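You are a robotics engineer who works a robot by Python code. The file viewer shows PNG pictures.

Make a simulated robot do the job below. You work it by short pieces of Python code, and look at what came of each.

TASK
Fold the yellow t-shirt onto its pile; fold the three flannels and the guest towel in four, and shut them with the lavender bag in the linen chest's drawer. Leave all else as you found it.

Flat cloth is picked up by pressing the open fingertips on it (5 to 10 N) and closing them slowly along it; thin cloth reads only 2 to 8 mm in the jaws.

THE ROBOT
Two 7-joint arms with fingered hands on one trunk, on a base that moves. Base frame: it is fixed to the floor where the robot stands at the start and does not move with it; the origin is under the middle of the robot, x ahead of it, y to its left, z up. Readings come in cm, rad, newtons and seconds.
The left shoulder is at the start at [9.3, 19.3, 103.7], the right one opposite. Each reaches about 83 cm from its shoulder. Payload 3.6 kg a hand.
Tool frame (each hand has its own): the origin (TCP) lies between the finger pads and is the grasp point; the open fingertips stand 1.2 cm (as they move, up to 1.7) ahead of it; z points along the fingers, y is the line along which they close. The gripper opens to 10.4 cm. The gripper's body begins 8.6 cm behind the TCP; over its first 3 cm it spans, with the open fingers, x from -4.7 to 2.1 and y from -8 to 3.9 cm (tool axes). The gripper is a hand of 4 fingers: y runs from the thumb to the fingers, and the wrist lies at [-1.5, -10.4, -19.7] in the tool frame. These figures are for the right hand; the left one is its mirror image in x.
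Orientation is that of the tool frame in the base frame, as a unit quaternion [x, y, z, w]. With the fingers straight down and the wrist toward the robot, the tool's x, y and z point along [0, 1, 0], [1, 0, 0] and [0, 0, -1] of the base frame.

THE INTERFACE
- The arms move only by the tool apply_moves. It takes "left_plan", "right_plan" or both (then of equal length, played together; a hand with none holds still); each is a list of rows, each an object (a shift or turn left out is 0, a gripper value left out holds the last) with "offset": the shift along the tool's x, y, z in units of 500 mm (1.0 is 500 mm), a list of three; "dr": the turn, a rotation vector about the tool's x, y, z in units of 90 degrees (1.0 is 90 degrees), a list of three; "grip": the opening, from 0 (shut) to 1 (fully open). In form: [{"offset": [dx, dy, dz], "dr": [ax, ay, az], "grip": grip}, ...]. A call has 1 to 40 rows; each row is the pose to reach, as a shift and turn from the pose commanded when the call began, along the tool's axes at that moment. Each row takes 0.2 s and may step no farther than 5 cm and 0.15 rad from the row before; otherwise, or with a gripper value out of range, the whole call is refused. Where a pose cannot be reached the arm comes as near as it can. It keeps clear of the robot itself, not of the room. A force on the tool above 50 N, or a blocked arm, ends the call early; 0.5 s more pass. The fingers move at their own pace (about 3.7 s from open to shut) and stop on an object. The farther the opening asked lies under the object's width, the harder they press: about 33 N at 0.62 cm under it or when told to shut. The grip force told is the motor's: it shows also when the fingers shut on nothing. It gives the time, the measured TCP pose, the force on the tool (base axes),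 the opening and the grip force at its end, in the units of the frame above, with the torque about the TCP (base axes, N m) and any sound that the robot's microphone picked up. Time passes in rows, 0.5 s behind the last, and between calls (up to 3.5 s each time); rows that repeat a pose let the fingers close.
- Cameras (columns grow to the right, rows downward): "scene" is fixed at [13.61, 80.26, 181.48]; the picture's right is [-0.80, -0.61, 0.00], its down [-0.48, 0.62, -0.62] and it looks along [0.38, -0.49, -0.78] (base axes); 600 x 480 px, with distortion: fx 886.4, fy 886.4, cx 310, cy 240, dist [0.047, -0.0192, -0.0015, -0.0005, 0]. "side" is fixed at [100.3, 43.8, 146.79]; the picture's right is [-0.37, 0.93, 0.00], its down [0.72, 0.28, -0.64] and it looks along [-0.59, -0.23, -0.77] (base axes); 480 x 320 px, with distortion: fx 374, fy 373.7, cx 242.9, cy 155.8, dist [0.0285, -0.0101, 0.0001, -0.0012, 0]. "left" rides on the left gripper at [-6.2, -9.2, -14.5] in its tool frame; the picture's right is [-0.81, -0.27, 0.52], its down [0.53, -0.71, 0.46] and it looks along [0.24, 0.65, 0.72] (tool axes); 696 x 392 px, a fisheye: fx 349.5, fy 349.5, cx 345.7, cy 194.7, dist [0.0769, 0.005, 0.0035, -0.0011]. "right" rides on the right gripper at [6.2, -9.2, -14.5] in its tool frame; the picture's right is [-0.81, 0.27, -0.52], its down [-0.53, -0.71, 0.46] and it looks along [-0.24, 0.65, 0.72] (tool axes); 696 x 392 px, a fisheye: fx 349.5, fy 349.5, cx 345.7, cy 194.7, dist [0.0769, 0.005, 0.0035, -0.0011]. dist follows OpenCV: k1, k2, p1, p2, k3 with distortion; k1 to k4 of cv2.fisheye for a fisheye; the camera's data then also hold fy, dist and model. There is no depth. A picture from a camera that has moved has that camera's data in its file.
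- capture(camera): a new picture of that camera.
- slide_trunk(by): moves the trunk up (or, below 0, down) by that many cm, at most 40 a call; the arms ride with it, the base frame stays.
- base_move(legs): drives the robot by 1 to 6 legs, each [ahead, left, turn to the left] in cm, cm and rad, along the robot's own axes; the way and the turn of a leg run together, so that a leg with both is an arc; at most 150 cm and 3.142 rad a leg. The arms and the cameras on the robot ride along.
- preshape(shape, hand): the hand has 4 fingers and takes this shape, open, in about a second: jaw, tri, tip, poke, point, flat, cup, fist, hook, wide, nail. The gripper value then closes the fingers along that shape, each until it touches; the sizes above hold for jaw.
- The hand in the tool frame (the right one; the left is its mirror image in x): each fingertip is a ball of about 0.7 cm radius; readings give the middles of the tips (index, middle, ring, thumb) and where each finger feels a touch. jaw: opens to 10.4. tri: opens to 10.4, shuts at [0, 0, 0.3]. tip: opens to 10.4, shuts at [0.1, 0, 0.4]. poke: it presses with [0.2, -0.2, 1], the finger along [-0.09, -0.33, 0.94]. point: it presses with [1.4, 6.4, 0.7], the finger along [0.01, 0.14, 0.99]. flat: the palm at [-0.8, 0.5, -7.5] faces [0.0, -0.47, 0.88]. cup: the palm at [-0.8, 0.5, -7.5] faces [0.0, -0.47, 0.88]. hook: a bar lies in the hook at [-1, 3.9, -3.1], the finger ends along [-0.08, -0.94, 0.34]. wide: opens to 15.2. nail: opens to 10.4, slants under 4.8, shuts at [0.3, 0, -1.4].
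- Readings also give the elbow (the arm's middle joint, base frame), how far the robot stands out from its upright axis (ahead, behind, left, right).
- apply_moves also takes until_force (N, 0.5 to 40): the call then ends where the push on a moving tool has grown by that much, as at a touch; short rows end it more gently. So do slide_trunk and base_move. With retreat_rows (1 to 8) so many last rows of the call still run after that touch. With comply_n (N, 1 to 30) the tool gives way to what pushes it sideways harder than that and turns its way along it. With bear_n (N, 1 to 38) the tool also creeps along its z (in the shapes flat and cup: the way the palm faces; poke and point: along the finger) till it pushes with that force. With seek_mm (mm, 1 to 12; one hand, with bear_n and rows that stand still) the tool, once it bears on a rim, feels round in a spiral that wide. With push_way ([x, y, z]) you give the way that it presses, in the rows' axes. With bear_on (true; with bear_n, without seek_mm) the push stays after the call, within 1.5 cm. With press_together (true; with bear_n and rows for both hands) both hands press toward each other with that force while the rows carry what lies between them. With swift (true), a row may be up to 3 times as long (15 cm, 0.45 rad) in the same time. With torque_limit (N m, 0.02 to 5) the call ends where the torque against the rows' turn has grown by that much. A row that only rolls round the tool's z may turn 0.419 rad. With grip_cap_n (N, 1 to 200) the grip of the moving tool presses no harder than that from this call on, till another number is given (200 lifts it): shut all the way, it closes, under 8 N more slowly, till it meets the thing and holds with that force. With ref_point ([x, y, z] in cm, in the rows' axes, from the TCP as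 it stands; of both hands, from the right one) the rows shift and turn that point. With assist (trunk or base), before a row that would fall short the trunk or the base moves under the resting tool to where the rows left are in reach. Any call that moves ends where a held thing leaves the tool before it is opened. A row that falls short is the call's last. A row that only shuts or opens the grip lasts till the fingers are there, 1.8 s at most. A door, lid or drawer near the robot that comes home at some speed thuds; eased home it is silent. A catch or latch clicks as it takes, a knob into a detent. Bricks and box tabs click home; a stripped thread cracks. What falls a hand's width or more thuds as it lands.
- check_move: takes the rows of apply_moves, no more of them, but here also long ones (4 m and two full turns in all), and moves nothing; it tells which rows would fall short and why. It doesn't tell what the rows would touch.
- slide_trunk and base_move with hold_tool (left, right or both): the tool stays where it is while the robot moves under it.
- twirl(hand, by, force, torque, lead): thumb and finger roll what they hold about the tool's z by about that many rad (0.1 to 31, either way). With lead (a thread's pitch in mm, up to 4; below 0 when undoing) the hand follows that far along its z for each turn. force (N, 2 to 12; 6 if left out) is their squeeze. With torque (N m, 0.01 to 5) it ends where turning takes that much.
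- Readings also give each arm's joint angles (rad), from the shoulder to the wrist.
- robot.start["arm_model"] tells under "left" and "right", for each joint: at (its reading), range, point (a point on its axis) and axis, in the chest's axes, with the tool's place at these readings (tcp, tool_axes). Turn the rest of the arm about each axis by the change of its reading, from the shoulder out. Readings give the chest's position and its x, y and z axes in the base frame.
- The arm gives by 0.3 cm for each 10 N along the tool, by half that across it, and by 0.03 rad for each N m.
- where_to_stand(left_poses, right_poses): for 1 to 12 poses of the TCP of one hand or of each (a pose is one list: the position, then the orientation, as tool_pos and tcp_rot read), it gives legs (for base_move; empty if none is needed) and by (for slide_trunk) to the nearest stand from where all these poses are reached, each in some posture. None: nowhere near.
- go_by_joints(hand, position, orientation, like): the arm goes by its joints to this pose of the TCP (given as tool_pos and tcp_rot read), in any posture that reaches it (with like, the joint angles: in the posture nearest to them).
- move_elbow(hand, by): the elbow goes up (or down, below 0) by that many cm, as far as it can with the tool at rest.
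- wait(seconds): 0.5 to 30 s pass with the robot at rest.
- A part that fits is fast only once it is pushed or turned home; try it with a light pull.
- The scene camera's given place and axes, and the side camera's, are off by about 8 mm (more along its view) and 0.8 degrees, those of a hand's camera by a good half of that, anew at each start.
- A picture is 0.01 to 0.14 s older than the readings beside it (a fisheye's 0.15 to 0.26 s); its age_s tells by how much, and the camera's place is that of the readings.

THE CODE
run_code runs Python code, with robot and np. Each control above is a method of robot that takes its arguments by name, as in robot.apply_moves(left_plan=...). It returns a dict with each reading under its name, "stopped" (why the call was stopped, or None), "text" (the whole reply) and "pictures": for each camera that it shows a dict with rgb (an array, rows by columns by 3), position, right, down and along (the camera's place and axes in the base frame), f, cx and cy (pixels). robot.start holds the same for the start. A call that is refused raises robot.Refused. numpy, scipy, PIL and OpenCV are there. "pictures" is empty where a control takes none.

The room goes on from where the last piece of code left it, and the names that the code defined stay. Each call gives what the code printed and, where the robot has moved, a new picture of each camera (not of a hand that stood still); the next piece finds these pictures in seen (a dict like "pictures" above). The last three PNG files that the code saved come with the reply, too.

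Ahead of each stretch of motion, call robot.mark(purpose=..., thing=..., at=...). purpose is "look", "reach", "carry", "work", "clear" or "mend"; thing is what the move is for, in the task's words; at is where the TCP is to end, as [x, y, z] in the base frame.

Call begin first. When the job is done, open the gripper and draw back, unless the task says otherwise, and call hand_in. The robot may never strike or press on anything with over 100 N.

Request:
begin()

```text
The code runs in /workdir/runs/start0.
time: 0.0
left_tool_pos: [37.21, 47.13, 100.09]
left_tcp_rot: [0.707, 0.707, 0.001, -0.001]
left_force: [0.0, 0.0, 0.0]
left_torque: [0.0, 0.0, 0.0]
left_width: 10.35
left_finger_force: 0.0
left_shape: jaw
left_fingertips: [[-0.66, 5.82, 0.25], [1.07, 5.89, 0.46], [2.84, 5.96, -0.02], [-0.01, -5.95, 0.25]]
left_joint angles: [-0.108, 1.312, 1.503, 1.984, 1.571, -1.695, 0.155]
left_elbow: [6.0, 50.2, 99.7]
right_tool_pos: [41.67, 5.27, 101.64]
right_tcp_rot: [0.707, 0.707, -0.001, 0.001]
right_force: [0.0, 0.0, 0.0]
right_torque: [0.0, 0.0, 0.0]
right_width: 10.37
right_finger_force: 0.0
right_shape: jaw
right_fingertips: [[0.5, 5.82, 0.37], [-1.07, 5.82, 0.39], [-2.85, 5.86, 0.0], [0.06, -5.84, 0.24]]
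right_joint angles: [2.7, 0.264, -1.403, 2.042, -1.639, 1.751, -1.382]
right_elbow: [36.1, -24.6, 118.9]
trunk travel left (down, up): [-26.4, 27.2]
robot x, y, heading: [0.15, -0.23, -0.005]
stands out: [49.0, 29.0, 57.0, 31.0]
chest position: [7.69, 0.0, 104.84]
chest axes: [[0.8088, 0.0, -0.5881], [0.0, 1.0, 0.0], [0.5881, 0.0, 0.8088]]
at 0 s; pictures: scene, right, left, side
```

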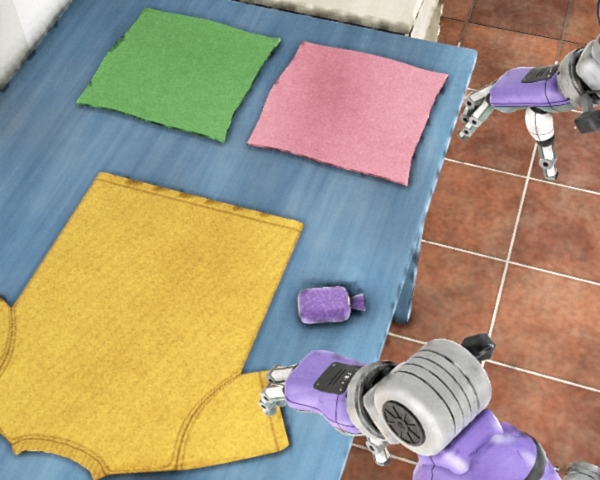

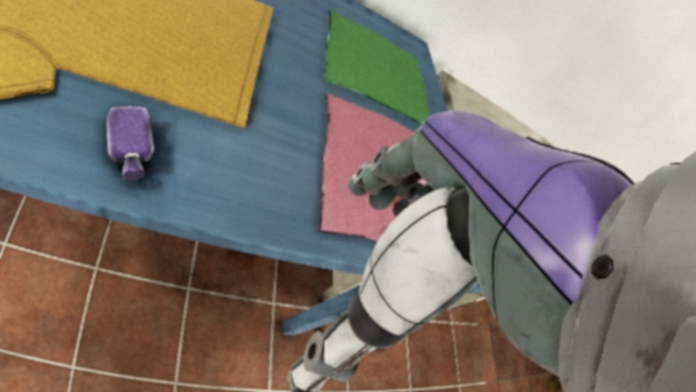

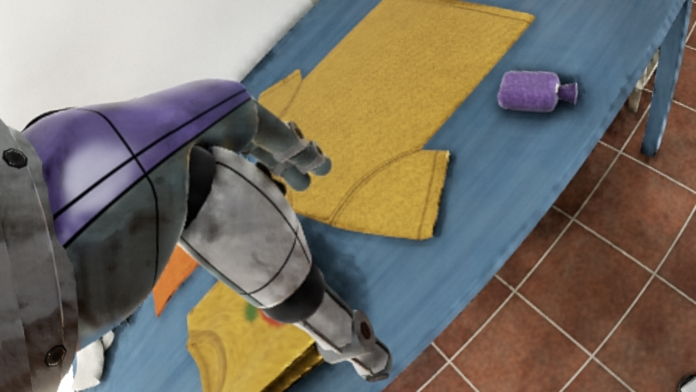

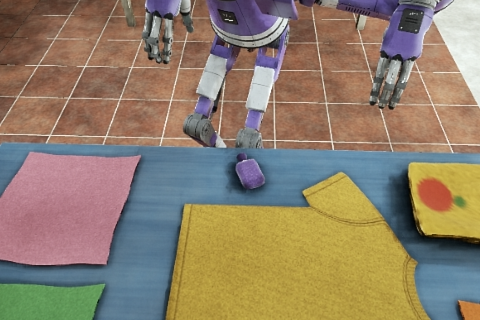

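```python
import numpy as np, cv2, os
from PIL import Image
print(os.getcwd())
S=robot.start
print([k for k in S.keys()])
for k,v in S['pictures'].items():
    print(k,{a:(b if a!='rgb' else b.shape) for a,b in v.items()})
print(S['arm_model'])
print([m for m in dir(robot) if not m.startswith('_')])
def save(p,name,s=2):
    im=Image.fromarray(np.asarray(p['rgb']).astype(np.uint8))
    im=im.resize((int(im.width*s),int(im.height*s)),Image.LANCZOS); im.save(name)
save(S['pictures']['scene'],'a.png',2)
save(S['pictures']['left'],'b.png',2)
save(S['pictures']['side'],'c.png',2.5)
```

```text
/workdir/runs/start0
['stopped', 'text', 'time', 'left_tool_pos', 'left_tcp_rot', 'left_force', 'left_torque', 'left_width', 'left_finger_force', 'left_shape', 'left_fingertips', 'left_joint angles', 'left_elbow', 'right_tool_pos', 'right_tcp_rot', 'right_force', 'right_torque', 'right_width', 'right_finger_force', 'right_shape', 'right_fingertips', 'right_joint angles', 'right_elbow', 'trunk travel left (down, up)', 'robot x, y, heading', 'stands out', 'chest position', 'chest axes', 'pictures', 'arm_model']
scene {'position': array([ 13.61,  80.26, 181.48]), 'right': array([-0.7951, -0.6065,  0.    ]), 'down': array([-0.476 ,  0.6239, -0.6198]), 'along': array([ 0.3759, -0.4928, -0.7847]), 'f': 886.4, 'cx': 310.0, 'cy': 240.0, 'fy': 886.4, 'dist': array([ 0.047 , -0.0192, -0.0015, -0.0005,  0.    ]), 'model': 'radial', 'age_s': 0.088, 'rgb': (480, 600, 3)}
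right {'position': array([ 32.58,  11.51, 116.09]), 'right': array([ 0.2756, -0.8094,  0.5186]), 'down': array([-0.7119, -0.5344, -0.4558]), 'along': array([ 0.6459, -0.2436, -0.7234]), 'f': 349.5, 'cx': 345.7, 'cy': 194.7, 'fy': 349.5, 'dist': array([ 0.0769,  0.005 ,  0.0035, -0.0011]), 'model': 'fisheye', 'age_s': 0.236, 'rgb': (392, 696, 3)}
left {'position': array([ 28.01,  40.81, 114.66]), 'right': array([-0.2734, -0.8096, -0.5194]), 'down': array([-0.713 ,  0.533 , -0.4555]), 'along': array([ 0.6456,  0.2457, -0.723 ]), 'f': 349.5, 'cx': 345.7, 'cy': 194.7, 'fy': 349.5, 'dist': array([ 0.0769,  0.005 ,  0.0035, -0.0011]), 'model': 'fisheye', 'age_s': 0.186, 'rgb': (392, 696, 3)}
side {'position': array([100.3 ,  43.8 , 146.79]), 'right': array([-0.3667,  0.9303,  0.    ]), 'down': array([ 0.716 ,  0.2822, -0.6385]), 'along': array([-0.594 , -0.2342, -0.7696]), 'f': 374.0, 'cx': 242.9, 'cy': 155.8, 'fy': 373.7, 'dist': array([ 0.0285, -0.0101,  0.0001, -0.0012,  0.    ]), 'model': 'radial', 'age_s': 0.091, 'rgb': (320, 480, 3)}
{'left': {'at': [-0.10751, 1.31214, 1.5022, 1.98409, 1.57115, -1.69402, 0.15499], 'range': [[-1.15192, 2.96706], [-0.40143, 2.56563], [-2.56563, 2.56563], [0.03491, 2.51327], [-2.86234, 2.86234], [-2.00713, 2.00713], [-3.00197, 3.00197]], 'point': [[2.0, 12.46, 0.0], [2.0, 19.26, 0.0], [1.74, 28.31, -2.38], [1.64, 50.17, -5.16], [3.32, 51.62, 4.25], [6.61, 48.6, 23.31], [11.88, 48.6, 21.71]], 'axis': [[0.0, -1.0, 0.0], [0.9942, 0.0, -0.1073], [0.0275, -0.9667, 0.2543], [0.9848, -0.0175, -0.1729], [-0.1682, 0.1546, -0.9736], [-0.0441, -0.9878, -0.1492], [-0.9566, -0.0013, 0.2913]], 'slides': [False, False, False, False, False, False, False], 'tcp': [26.67, 47.13, 13.52], 'tool_axes': [[-0.0009, 1.0, 0.0015], [0.8084, -0.0002, 0.5887], [0.5887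, 0.0017, -0.8084]]}, 'right': {'at': [2.70055, 0.26372, -1.40307, 2.04134, -1.63834, 1.75022, -1.383], 'range': [[-1.15192, 2.96706], [-0.40143, 2.56563], [-2.56563, 2.56563], [0.03491, 2.51327], [-2.86234, 2.86234], [-2.00713, 2.00713], [-3.00197, 3.00197]], 'point': [[2.0, -12.46, 0.0], [2.0, -19.26, 0.0], [5.86, -21.7, 8.17], [14.74, -24.62, 28.12], [13.69, -15.13, 29.64], [9.31, 3.8, 27.19], [14.58, 3.79, 25.59]], 'axis': [[0.0, -1.0, 0.0], [0.9043, 0.0, -0.4269], [0.4121, -0.2607, 0.873], [-0.9102, -0.1612, 0.3815], [-0.2236, 0.9666, -0.1251], [-0.2864, -0.1878, -0.9395], [0.9566, -0.0011, -0.2913]], 'slides': [False, False, False, False, False, False, False], 'tcp': [29.37, 5.27, 17.39], 'tool_axes': [[0.0007, 1.0, -0.0014], [0.8084, 0.0002, 0.5886], [0.5886, -0.0016, -0.8084]]}}
['Refused', 'start']
at 0 s; pictures: a.png, b.png, c.png
```

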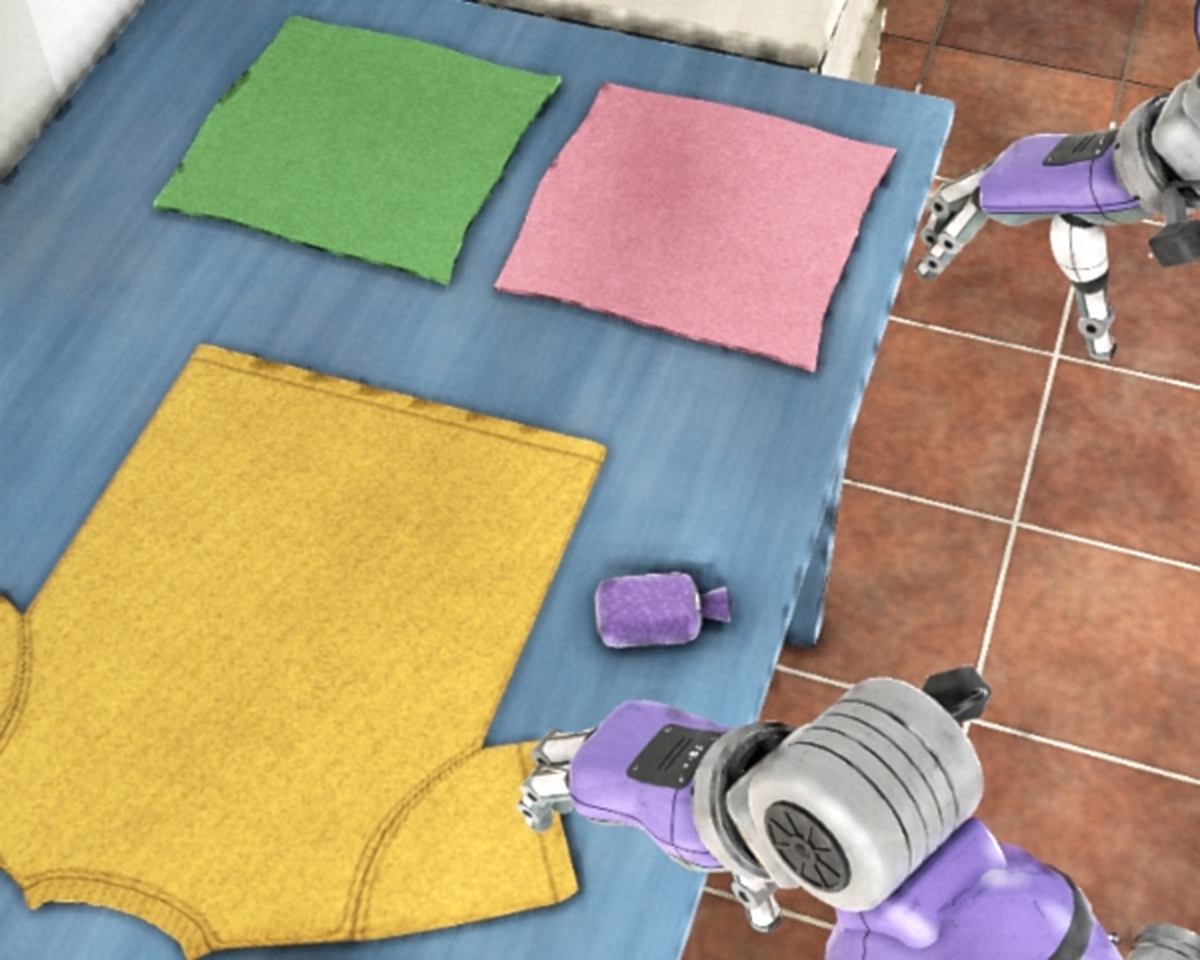

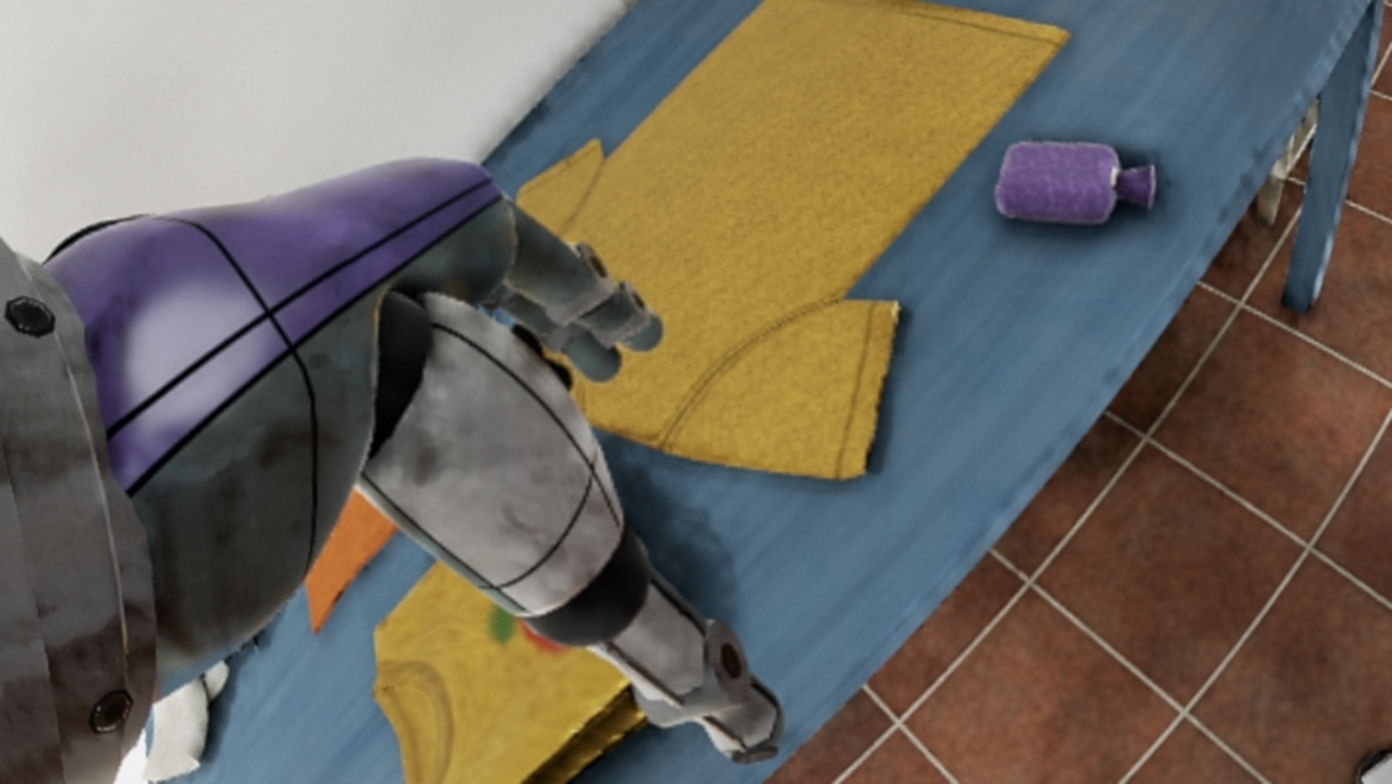

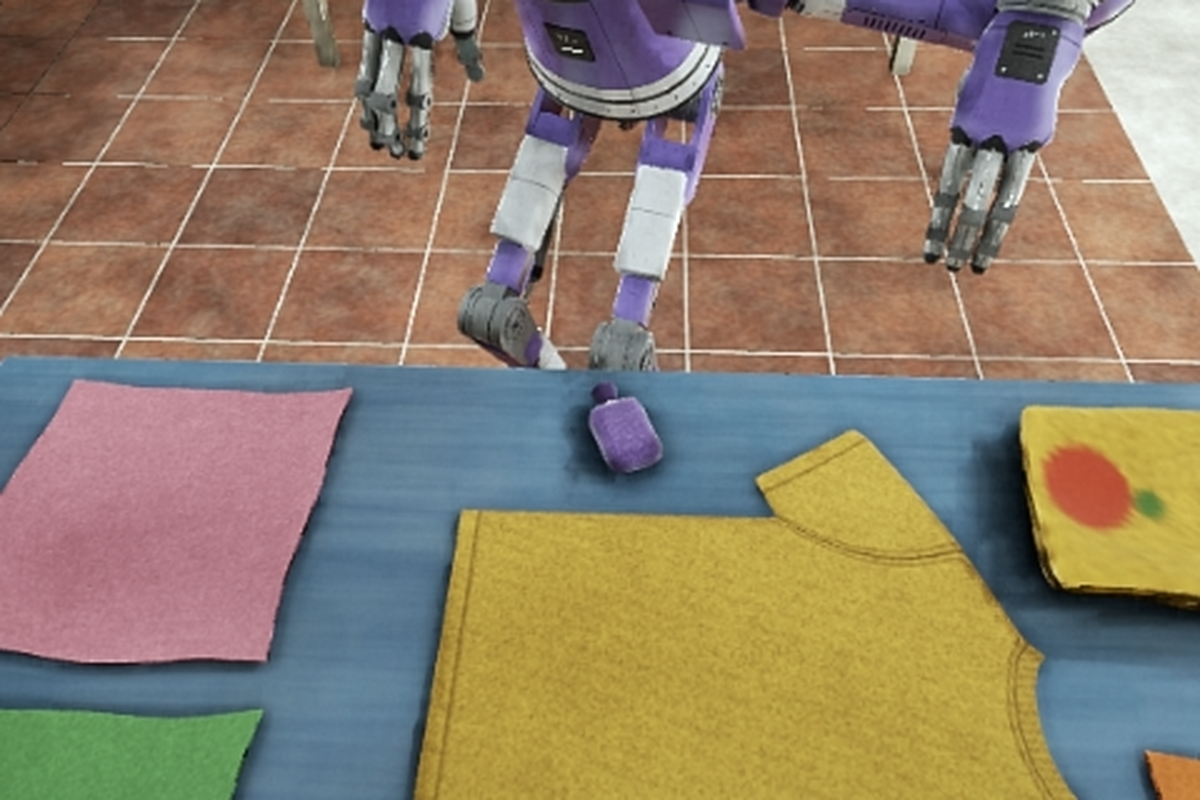

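```python
from scipy.spatial.transform import Rotation as Rot
def Kof(p): return np.array([[p['f'],0,p['cx']],[0,p.get('fy',p['f']),p['cy']],[0,0,1.]])
def Rof(p): return np.array([p['right'],p['down'],p['along']],float)
def rays(p,uv):
    uv=np.array(uv,float).reshape(-1,1,2)
    if p['model']=='fisheye':
        x=(uv[:,0,0]-p['cx'])/p['f']; y=(uv[:,0,1]-p['cy'])/p['fy']
        td=np.hypot(x,y); k=p['dist']; t=td.copy()
        for _ in range(20):
            f=t*(1+k[0]*t**2+k[1]*t**4+k[2]*t**6+k[3]*t**8)-td
            d=1+3*k[0]*t**2+5*k[1]*t**4+7*k[2]*t**6+9*k[3]*t**8
            t-=f/d
        s=np.sin(t)/np.maximum(td,1e-9)
        v=np.stack([x*s,y*s,np.cos(t)],1)
    else:
        n=cv2.undistortPoints(uv,Kof(p),np.array(p['dist'],float)).reshape(-1,2)
        v=np.c_[n,np.ones(len(n))]
    v=v@Rof(p)
    return v/np.linalg.norm(v,axis=1,keepdims=True)
def onz(p,uv,z):
    r=rays(p,uv); o=np.array(p['position'],float)
    t=(z-o[2])/r[:,2]
    return o+r*t[:,None]
def proj(p,P):
    P=np.array(P,float).reshape(-1,3)
    c=(P-np.array(p['position']))@Rof(p).T
    if p['model']=='fisheye':
        r=np.hypot(c[:,0],c[:,1]); t=np.arctan2(r,c[:,2]); k=p['dist']
        td=t*(1+k[0]*t**2+k[1]*t**4+k[2]*t**6+k[3]*t**8)
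        td=np.where(t>1.7,1e3,td)
        s=td/np.maximum(r,1e-9)
        return np.stack([p['cx']+p['f']*c[:,0]*s,p['cy']+p['fy']*c[:,1]*s],1)
    z=np.where(c[:,2]>1e-3,c[:,2],1e-3)
    x=c[:,0]/z;y=c[:,1]/z;r2=x*x+y*y;k1,k2,p1,p2,k3=p['dist']
    q=1+k1*r2+k2*r2**2+k3*r2**3
    xd=x*q+2*p1*x*y+p2*(r2+2*x*x); yd=y*q+p1*(r2+2*y*y)+2*p2*x*y
    bad=r2>2
    return np.stack([np.where(bad,-1e4,p['cx']+p['f']*xd),np.where(bad,-1e4,p['cy']+p['fy']*yd)],1)
def tri(*obs):
    A=np.zeros((3,3));b=np.zeros(3);L=[]
    for p,uv in obs:
        r=rays(p,uv)[0];o=np.array(p['position'],float);M=np.eye(3)-np.outer(r,r);A+=M;b+=M@o;L.append((M,o))
    X=np.linalg.solve(A,b)
    return X.round(2),[round(float(np.linalg.norm(M@(X-o))),2) for M,o in L]
P0=S['pictures']; sc=P0['scene']; sd=P0['side']; lc=P0['left']; rc=P0['right']
print('pink near-left',tri((sc,(815/2,371/2)),(sd,(352/2.5,388/2.5)),(rc,(321,231))))
print('pink far-left',tri((sc,(496/2,289/2)),(sd,(267/2.5,661/2.5)),(rc,(328,94))))
print('pink near right',tri((sc,(896/2,149/2)),(sd,(75/2.5,380/2.5))))
print('green near left',tri((sc,(448/2,284/2)),(sd,(262/2.5,710/2.5)),(rc,(325,80))))
print('hem near',tri((sc,(606/2,447/2)),(sd,(461/2.5,510/2.5)),(rc,(246,127)),(lc,(1070/2,33/2))))
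print('sleeve a',tri((sc,(578/2,892/2)),(sd,(856/2.5,429/2.5)),(lc,(864/2,476/2))))
print('armpit',tri((sc,(484/2,746/2)),(sd,(775/2.5,517/2.5)),(lc,(845/2,298/2)),(rc,(56,69))))
print('neck near',tri((sc,(194/2,959/2)),(sd,(1044/2.5,657/2.5))))
print('table corner',tri((sc,(954/2,102/2)),(sd,(5/2.5,357/2.5))))
```

```text
pink near-left (array([56.84,  0.58, 80.32]), [1.11, 0.91, 0.28])
pink far-left (array([81.91,  8.57, 79.99]), [1.28, 0.99, 0.35])
pink near right (array([ 65.09, -24.91,  79.65]), [1.23, 1.23])
green near left (array([85.21, 10.37, 79.87]), [1.23, 0.94, 0.34])
hem near (array([65.15, 16.17, 80.87]), [1.11, 1.12, 0.63, 1.12])
sleeve a (array([45.22, 44.95, 81.14]), [1.17, 1.02, 0.63])
armpit (array([56.27, 40.55, 80.57]), [1.06, 1.11, 1.12, 0.77])
neck near (array([60.66, 62.17, 80.33]), [1.16, 1.16])
table corner (array([ 64.73, -34.17,  78.7 ]), [1.23, 1.23])
at 0 s; pictures: none, as the robot has not moved
```

```python
def ortho(p,z,xr,yr,s=6,grid=10):
    # image up = +x, image left = +y
    H=int((xr[1]-xr[0])*s);W=int((yr[1]-yr[0])*s)
    X=xr[1]-(np.arange(H)+.5)/s; Y=yr[1]-(np.arange(W)+.5)/s
    XX,YY=np.meshgrid(X,Y,indexing='ij')
    uv=proj(p,np.c_[XX.ravel(),YY.ravel(),np.full(H*W,z)]).reshape(H,W,2).astype(np.float32)
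    im=cv2.remap(np.asarray(p['rgb']).astype(np.uint8),uv[...,0],uv[...,1],cv2.INTER_CUBIC)
    im=np.ascontiguousarray(im)
    if grid:
        ov=im.copy()
        for x in np.arange(np.ceil(xr[0]/grid)*grid,xr[1],grid):
            r=int((xr[1]-x)*s);cv2.line(ov,(0,r),(W,r),(255,255,255),1)
        for y in np.arange(np.ceil(yr[0]/grid)*grid,yr[1],grid):
            c=int((yr[1]-y)*s);cv2.line(ov,(c,0),(c,H),(255,255,255),1)
        im=cv2.addWeighted(im,.7,ov,.3,0)
        for x in np.arange(np.ceil(xr[0]/grid)*grid,xr[1],grid):
            r=int((xr[1]-x)*s);cv2.putText(im,'%g'%x,(2,r-2),0,.45,(255,0,0),1)
        for y in np.arange(np.ceil(yr[0]/grid)*grid,yr[1],grid):
            c=int((yr[1]-y)*s);cv2.putText(im,'%g'%y,(c+2,12),0,.45,(255,0,0),1)
    return im
def sv(im,n): Image.fromarray(im).save(n)
a=ortho(sc,80,(-10,150),(-70,150),5);b=ortho(sd,80,(-10,150),(-70,150),5)
m=(a.sum(2)<200)
sv(a,'a.png');sv(ortho(lc,80,(-10,150),(-70,150),5),'b.png');sv(b,'c.png')
```

```text
at 0 s; pictures: a.png, b.png, c.png
```

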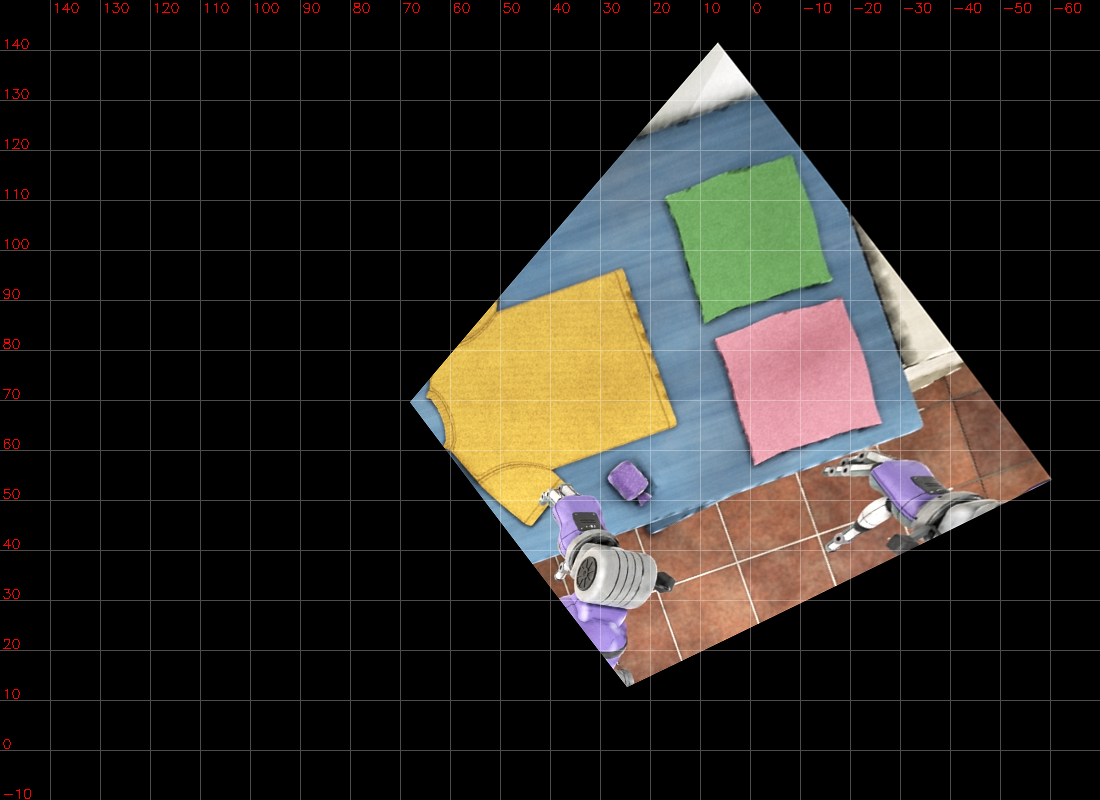

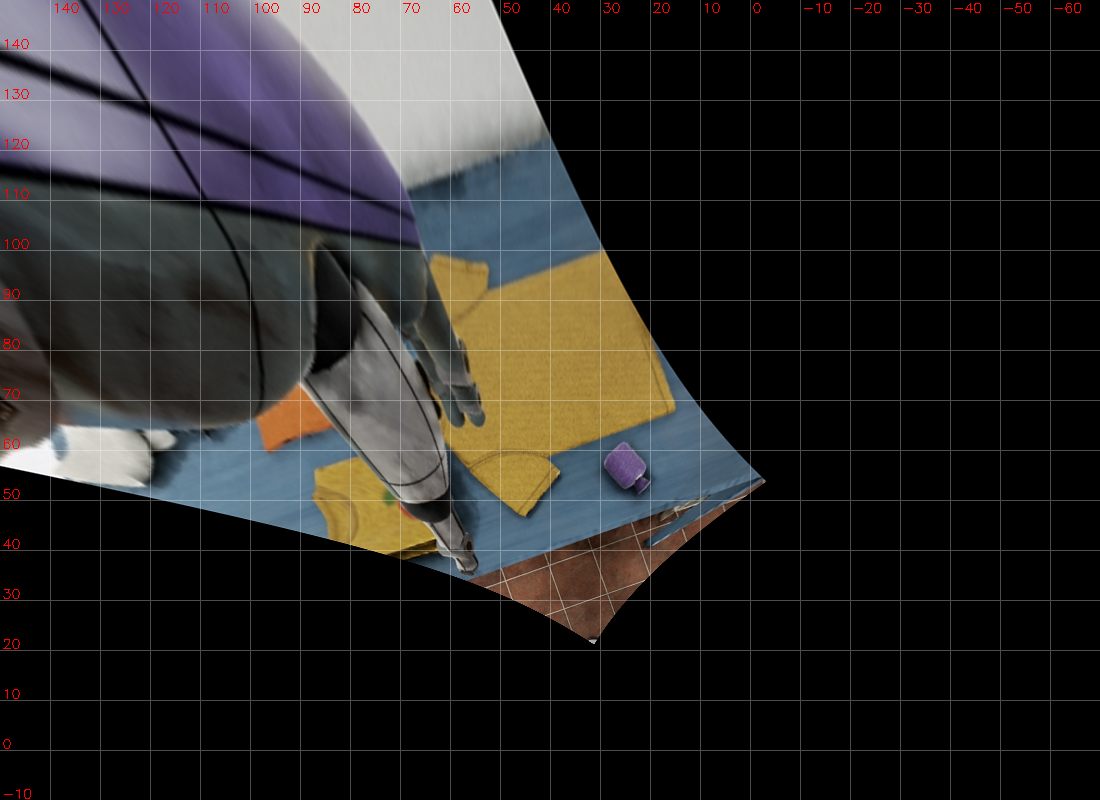

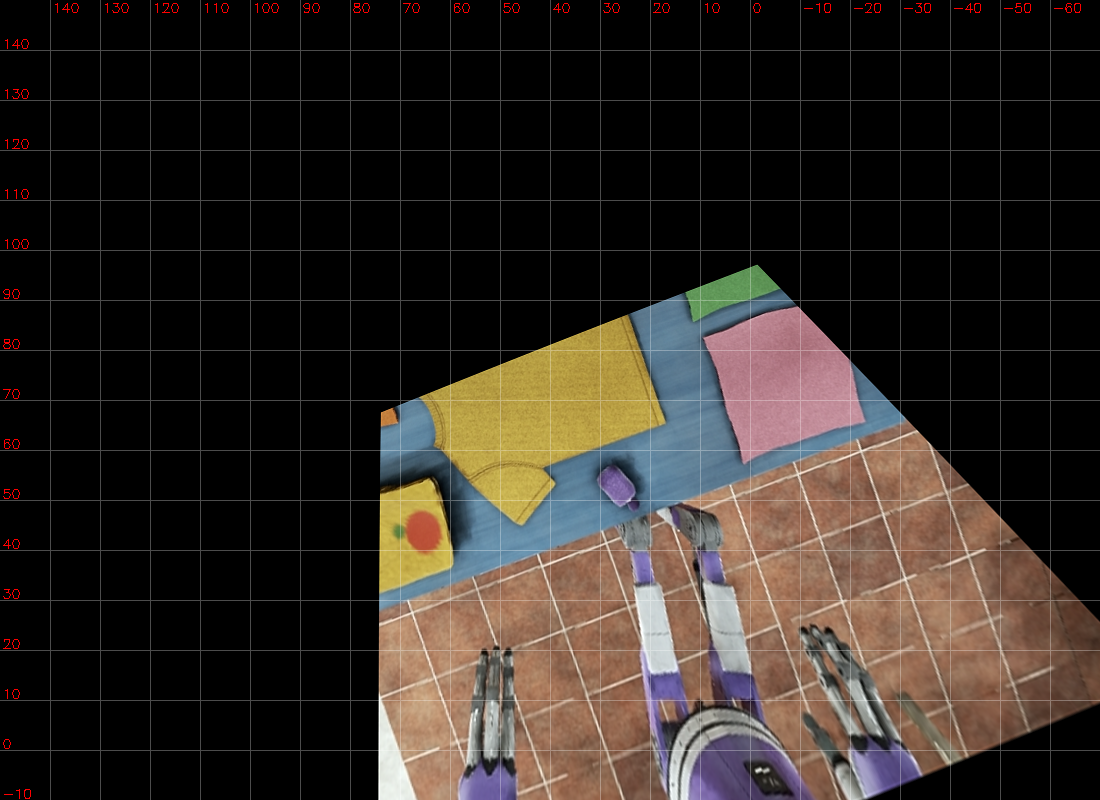

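```python
def crop(p,box,name,s=4,gamma=1.0):
    a=np.asarray(p['rgb']).astype(np.float32)/255
    a=(a**gamma*255).astype(np.uint8)
    im=Image.fromarray(a).crop(box); im=im.resize((int(im.width*s),int(im.height*s)),Image.LANCZOS); im.save(name)
save(rc,'a.png',2)
crop(sc,(200,0,600,120),'b.png',3.5)
crop(lc,(0,200,350,392),'c.png',4)
```

```text
at 0 s; pictures: a.png, b.png, c.png
```

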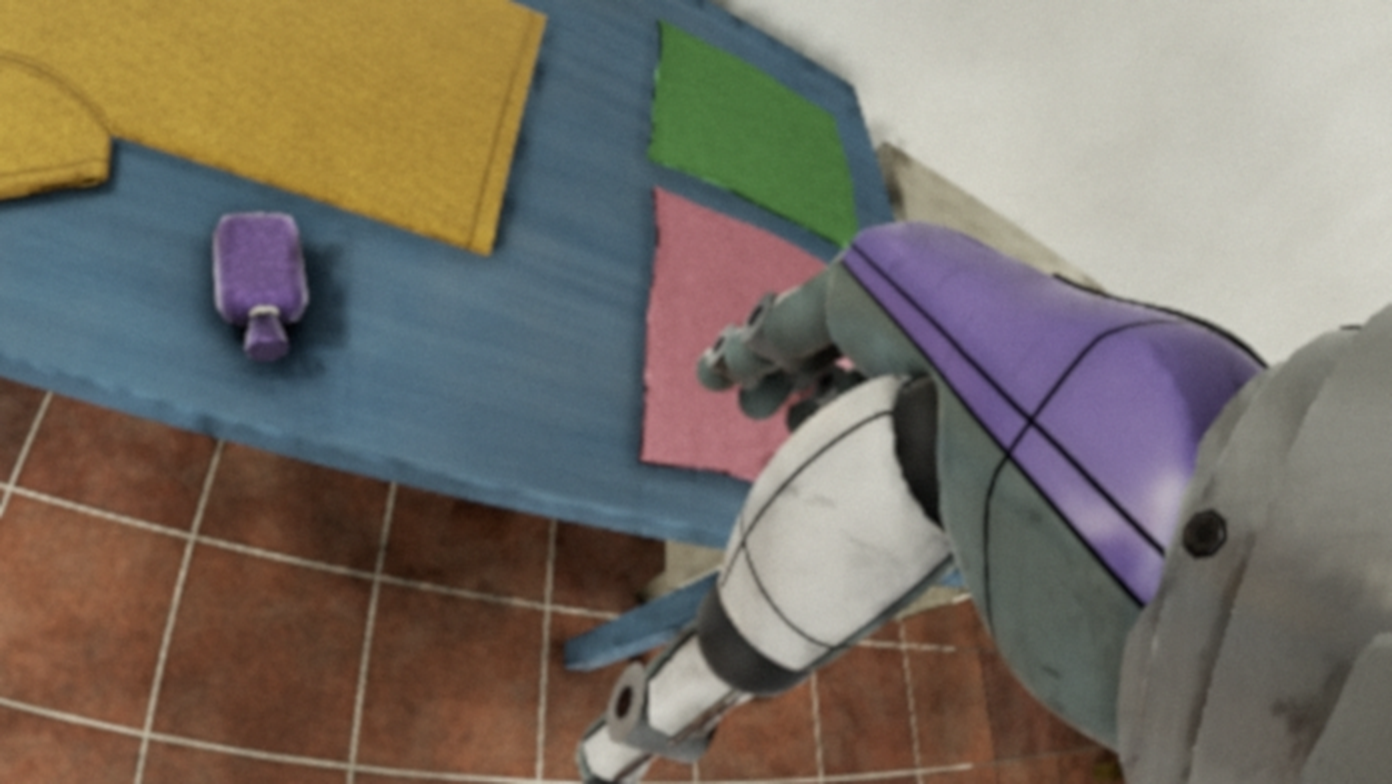

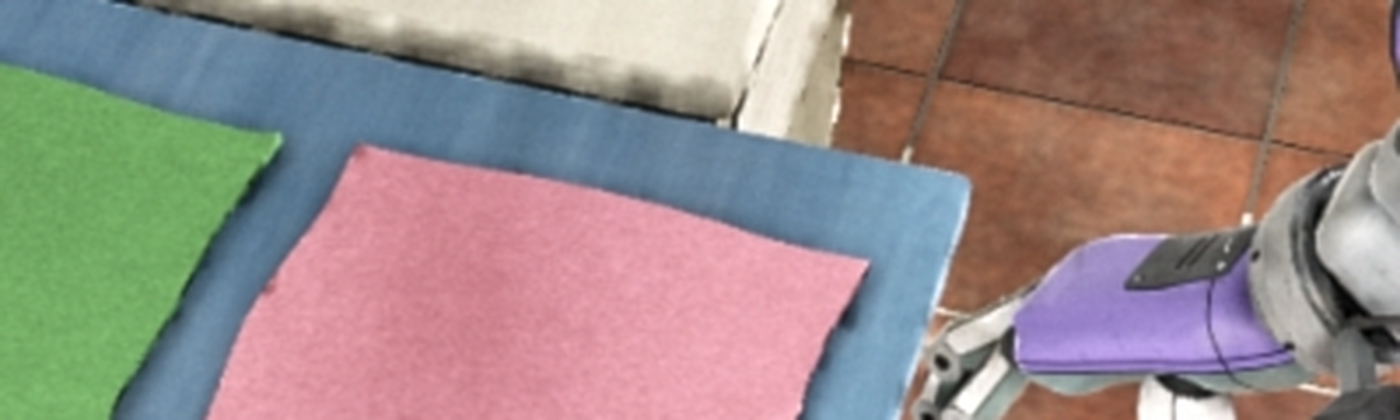

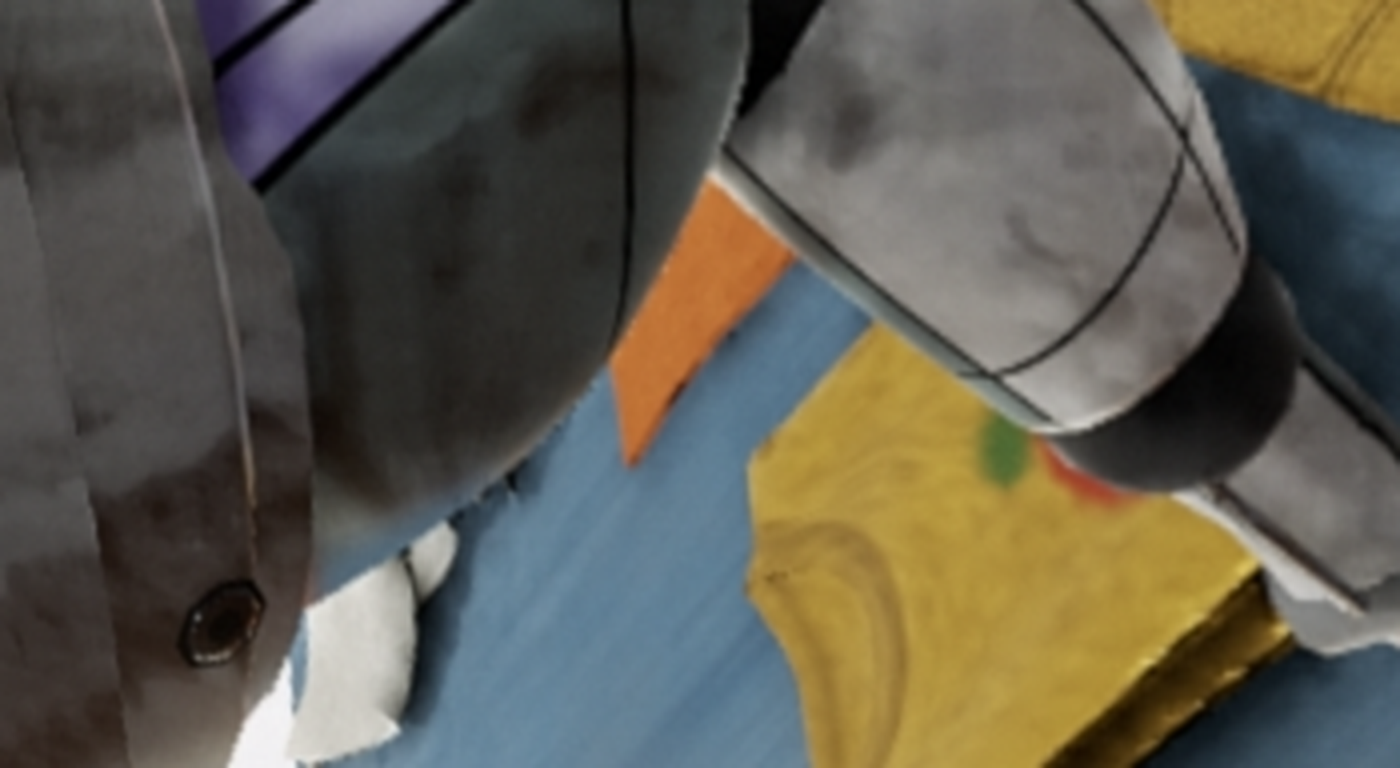

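```python
e=onz(sd,[(5/2.5,357/2.5),(600/2.5,370/2.5),(1195/2.5,382/2.5)],80);print(e)
d=e[2]-e[0];print(np.degrees(np.arctan2(-d[0],d[1])))
e=onz(sc,[(954/2,102/2),(680/2,958/2)],80);print(e)
d=e[1]-e[0];print(np.degrees(np.arctan2(-d[0],d[1])))
A=np.radians(19.0)
RT=Rot.from_euler('z',A).as_matrix()
def T2B(p): return np.array(p,float)@RT.T
def B2T(p): return np.array(p,float)@RT
def orthoT(p,z,ur,vr,s=10,grid=5):
    q=dict(p)
    for k in('position','right','down','along'): q[k]=B2T(p[k])
    return ortho(q,z,ur,vr,s,grid)
def uvT(p,uv,z): return B2T(onz(p,uv,z)).round(1)
sv(orthoT(sc,80.3,(45,120),(-60,80),10),'a.png');sv(orthoT(sd,80.3,(45,120),(-60,80),10),'b.png');sv(orthoT(lc,80.3,(45,120),(-20,120),10),'c.png')
print('pile',B2T(tri((sd,(1057/2.5,586/2.5)),(lc,(215,280)))[0]))
```

```text
[[ 65.87797954 -30.87911184  80.        ]
 [ 46.77240459  21.95954311  80.        ]
 [ 27.91205952  73.86134721  80.        ]]
19.924373665962268
[[ 64.52460219 -34.56253453  80.        ]
 [ 37.1761214   43.41784463  80.        ]]
19.326266962847477
pile [73.07132472 45.5520439  85.08      ]
at 0 s; pictures: a.png, b.png, c.png
```

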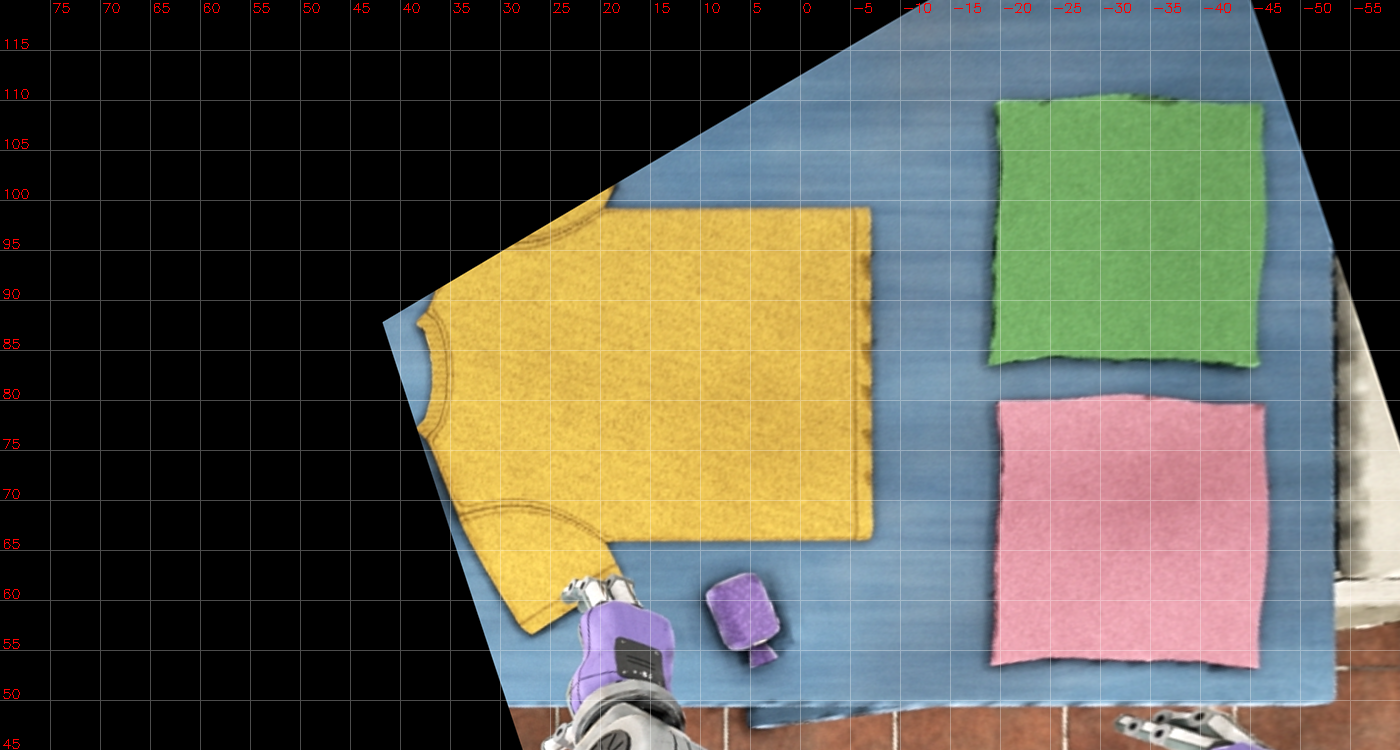

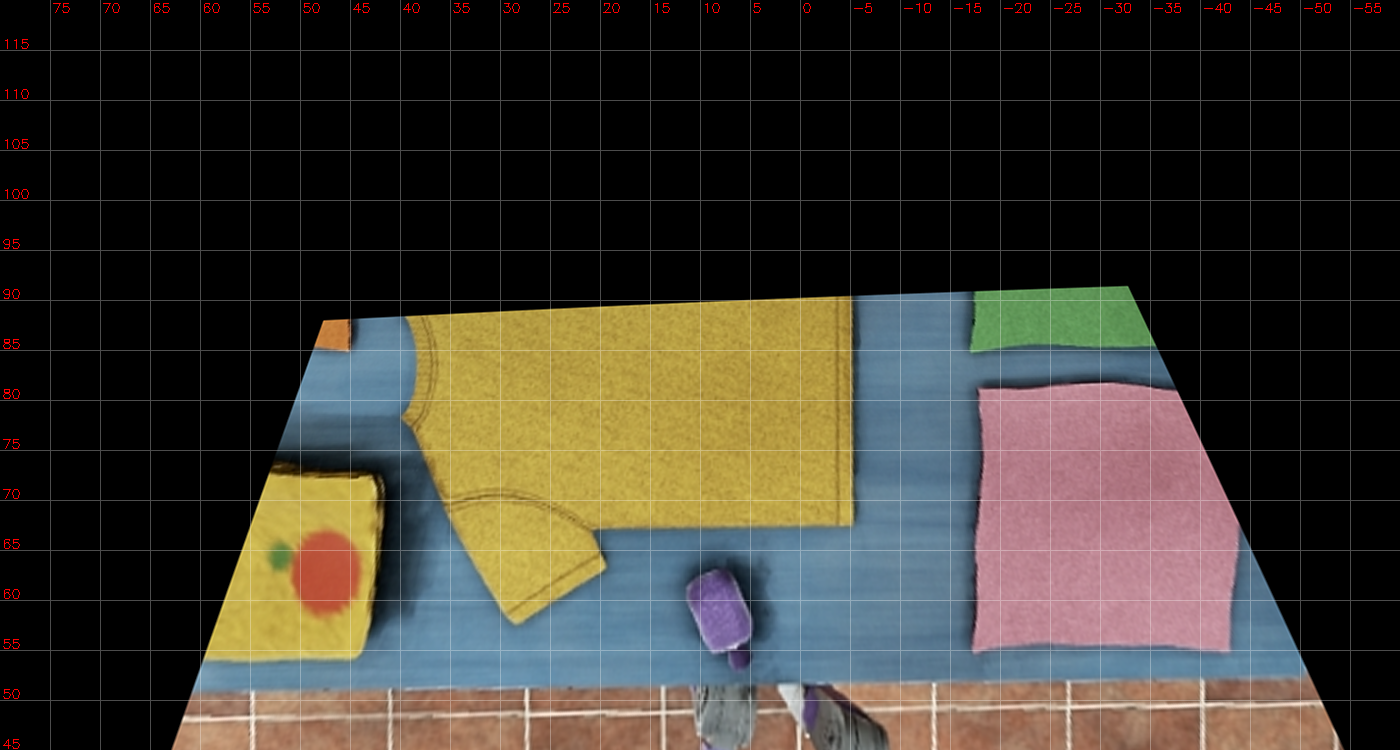

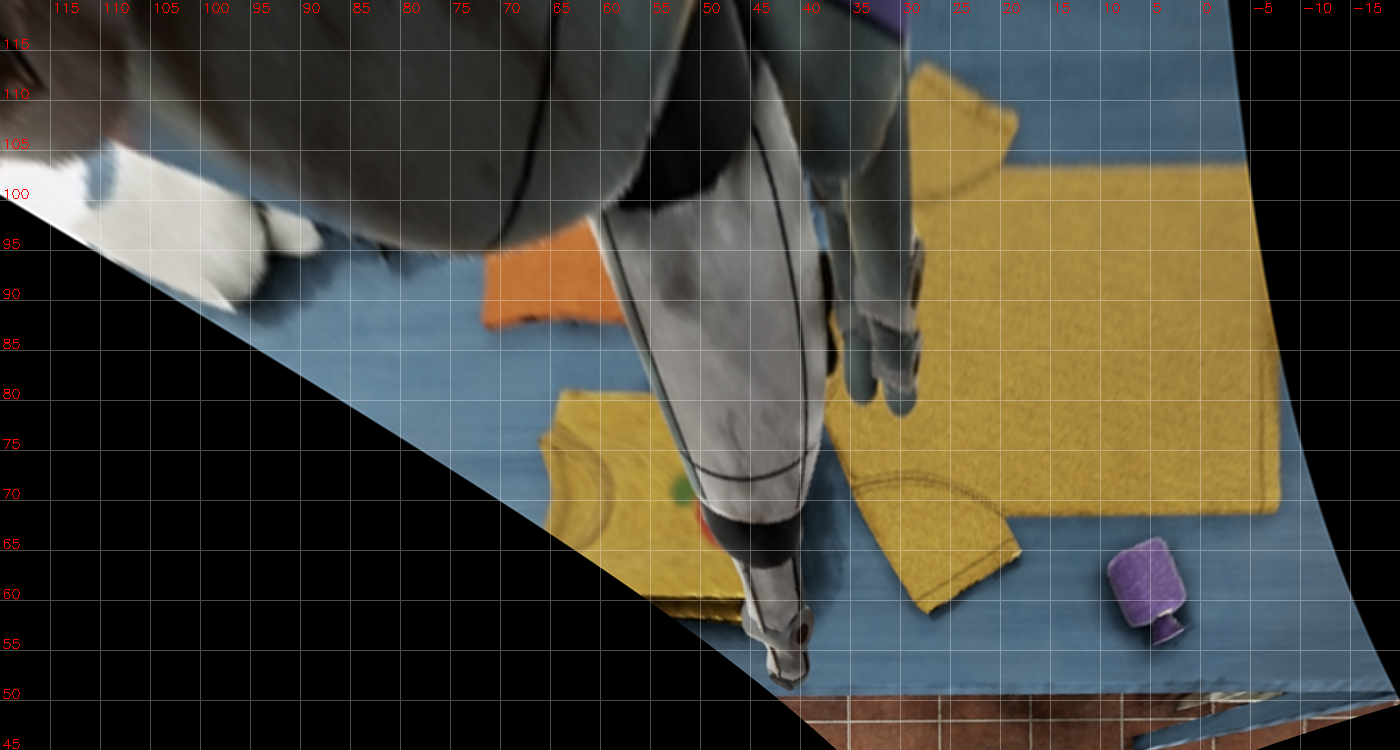

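```python
def tipsB(r,h):
    R=Rot.from_quat(r[h+'_tcp_rot']).as_matrix()
    return np.array(r[h+'_tool_pos'])+np.array(r[h+'_fingertips'])@R.T
def markup(p,pts,box,s,name=None):
    im=Image.fromarray(np.asarray(p['rgb']).astype(np.uint8)).crop(box); im=np.array(im.resize((int(im.width*s),int(im.height*s)),Image.LANCZOS))
    for i,(u,v) in enumerate(proj(p,pts)):
        if abs(u)<5000: cv2.circle(im,(int((u+.5-box[0])*s),int((v+.5-box[1])*s)),4,(255,0,0),1)
    if name: sv(im,name)
    return im
tp=np.vstack([tipsB(S,'left'),tipsB(S,'right')])
print(proj(sc,tp).round(1));print(proj(sd,tp).round(1));print(proj(lc,tp[:4]).round(1));print(proj(rc,tp[4:]).round(1))
sv(np.hstack([markup(sc,tp,(440,70,580,200),5),markup(sc,tp,(250,350,410,480),5)]),'a.png')
sv(np.hstack([markup(sd,tp,(130,0,210,80),8),markup(sd,tp,(350,40,430,120),8)]),'b.png')
sv(np.hstack([markup(lc,tp[:4],(240,120,420,392),3.5),markup(rc,tp[4:],(270,120,450,392),3.5)]),'c.png')
```

```text
[[282.  390. ]
 [271.  402.5]
 [259.3 412.4]
 [371.9 459.6]
 [454.1 138.1]
 [460.6 131.2]
 [468.1 121. ]
 [538.4 176.6]]
[[369.5 100.4]
 [378.7 103.8]
 [389.3 104.5]
 [382.5  64.8]
 [163.   58.8]
 [156.2  57.1]
 [147.9  53.6]
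 [187.4  27.9]]
[[329.8 179.6]
 [309.9 195.1]
 [284.1 205.4]
 [384.2 371.4]]
[[362.9 182. ]
 [382.4 195.6]
 [407.6 207.1]
 [306.3 370.5]]
at 0 s; pictures: a.png, b.png, c.png
```

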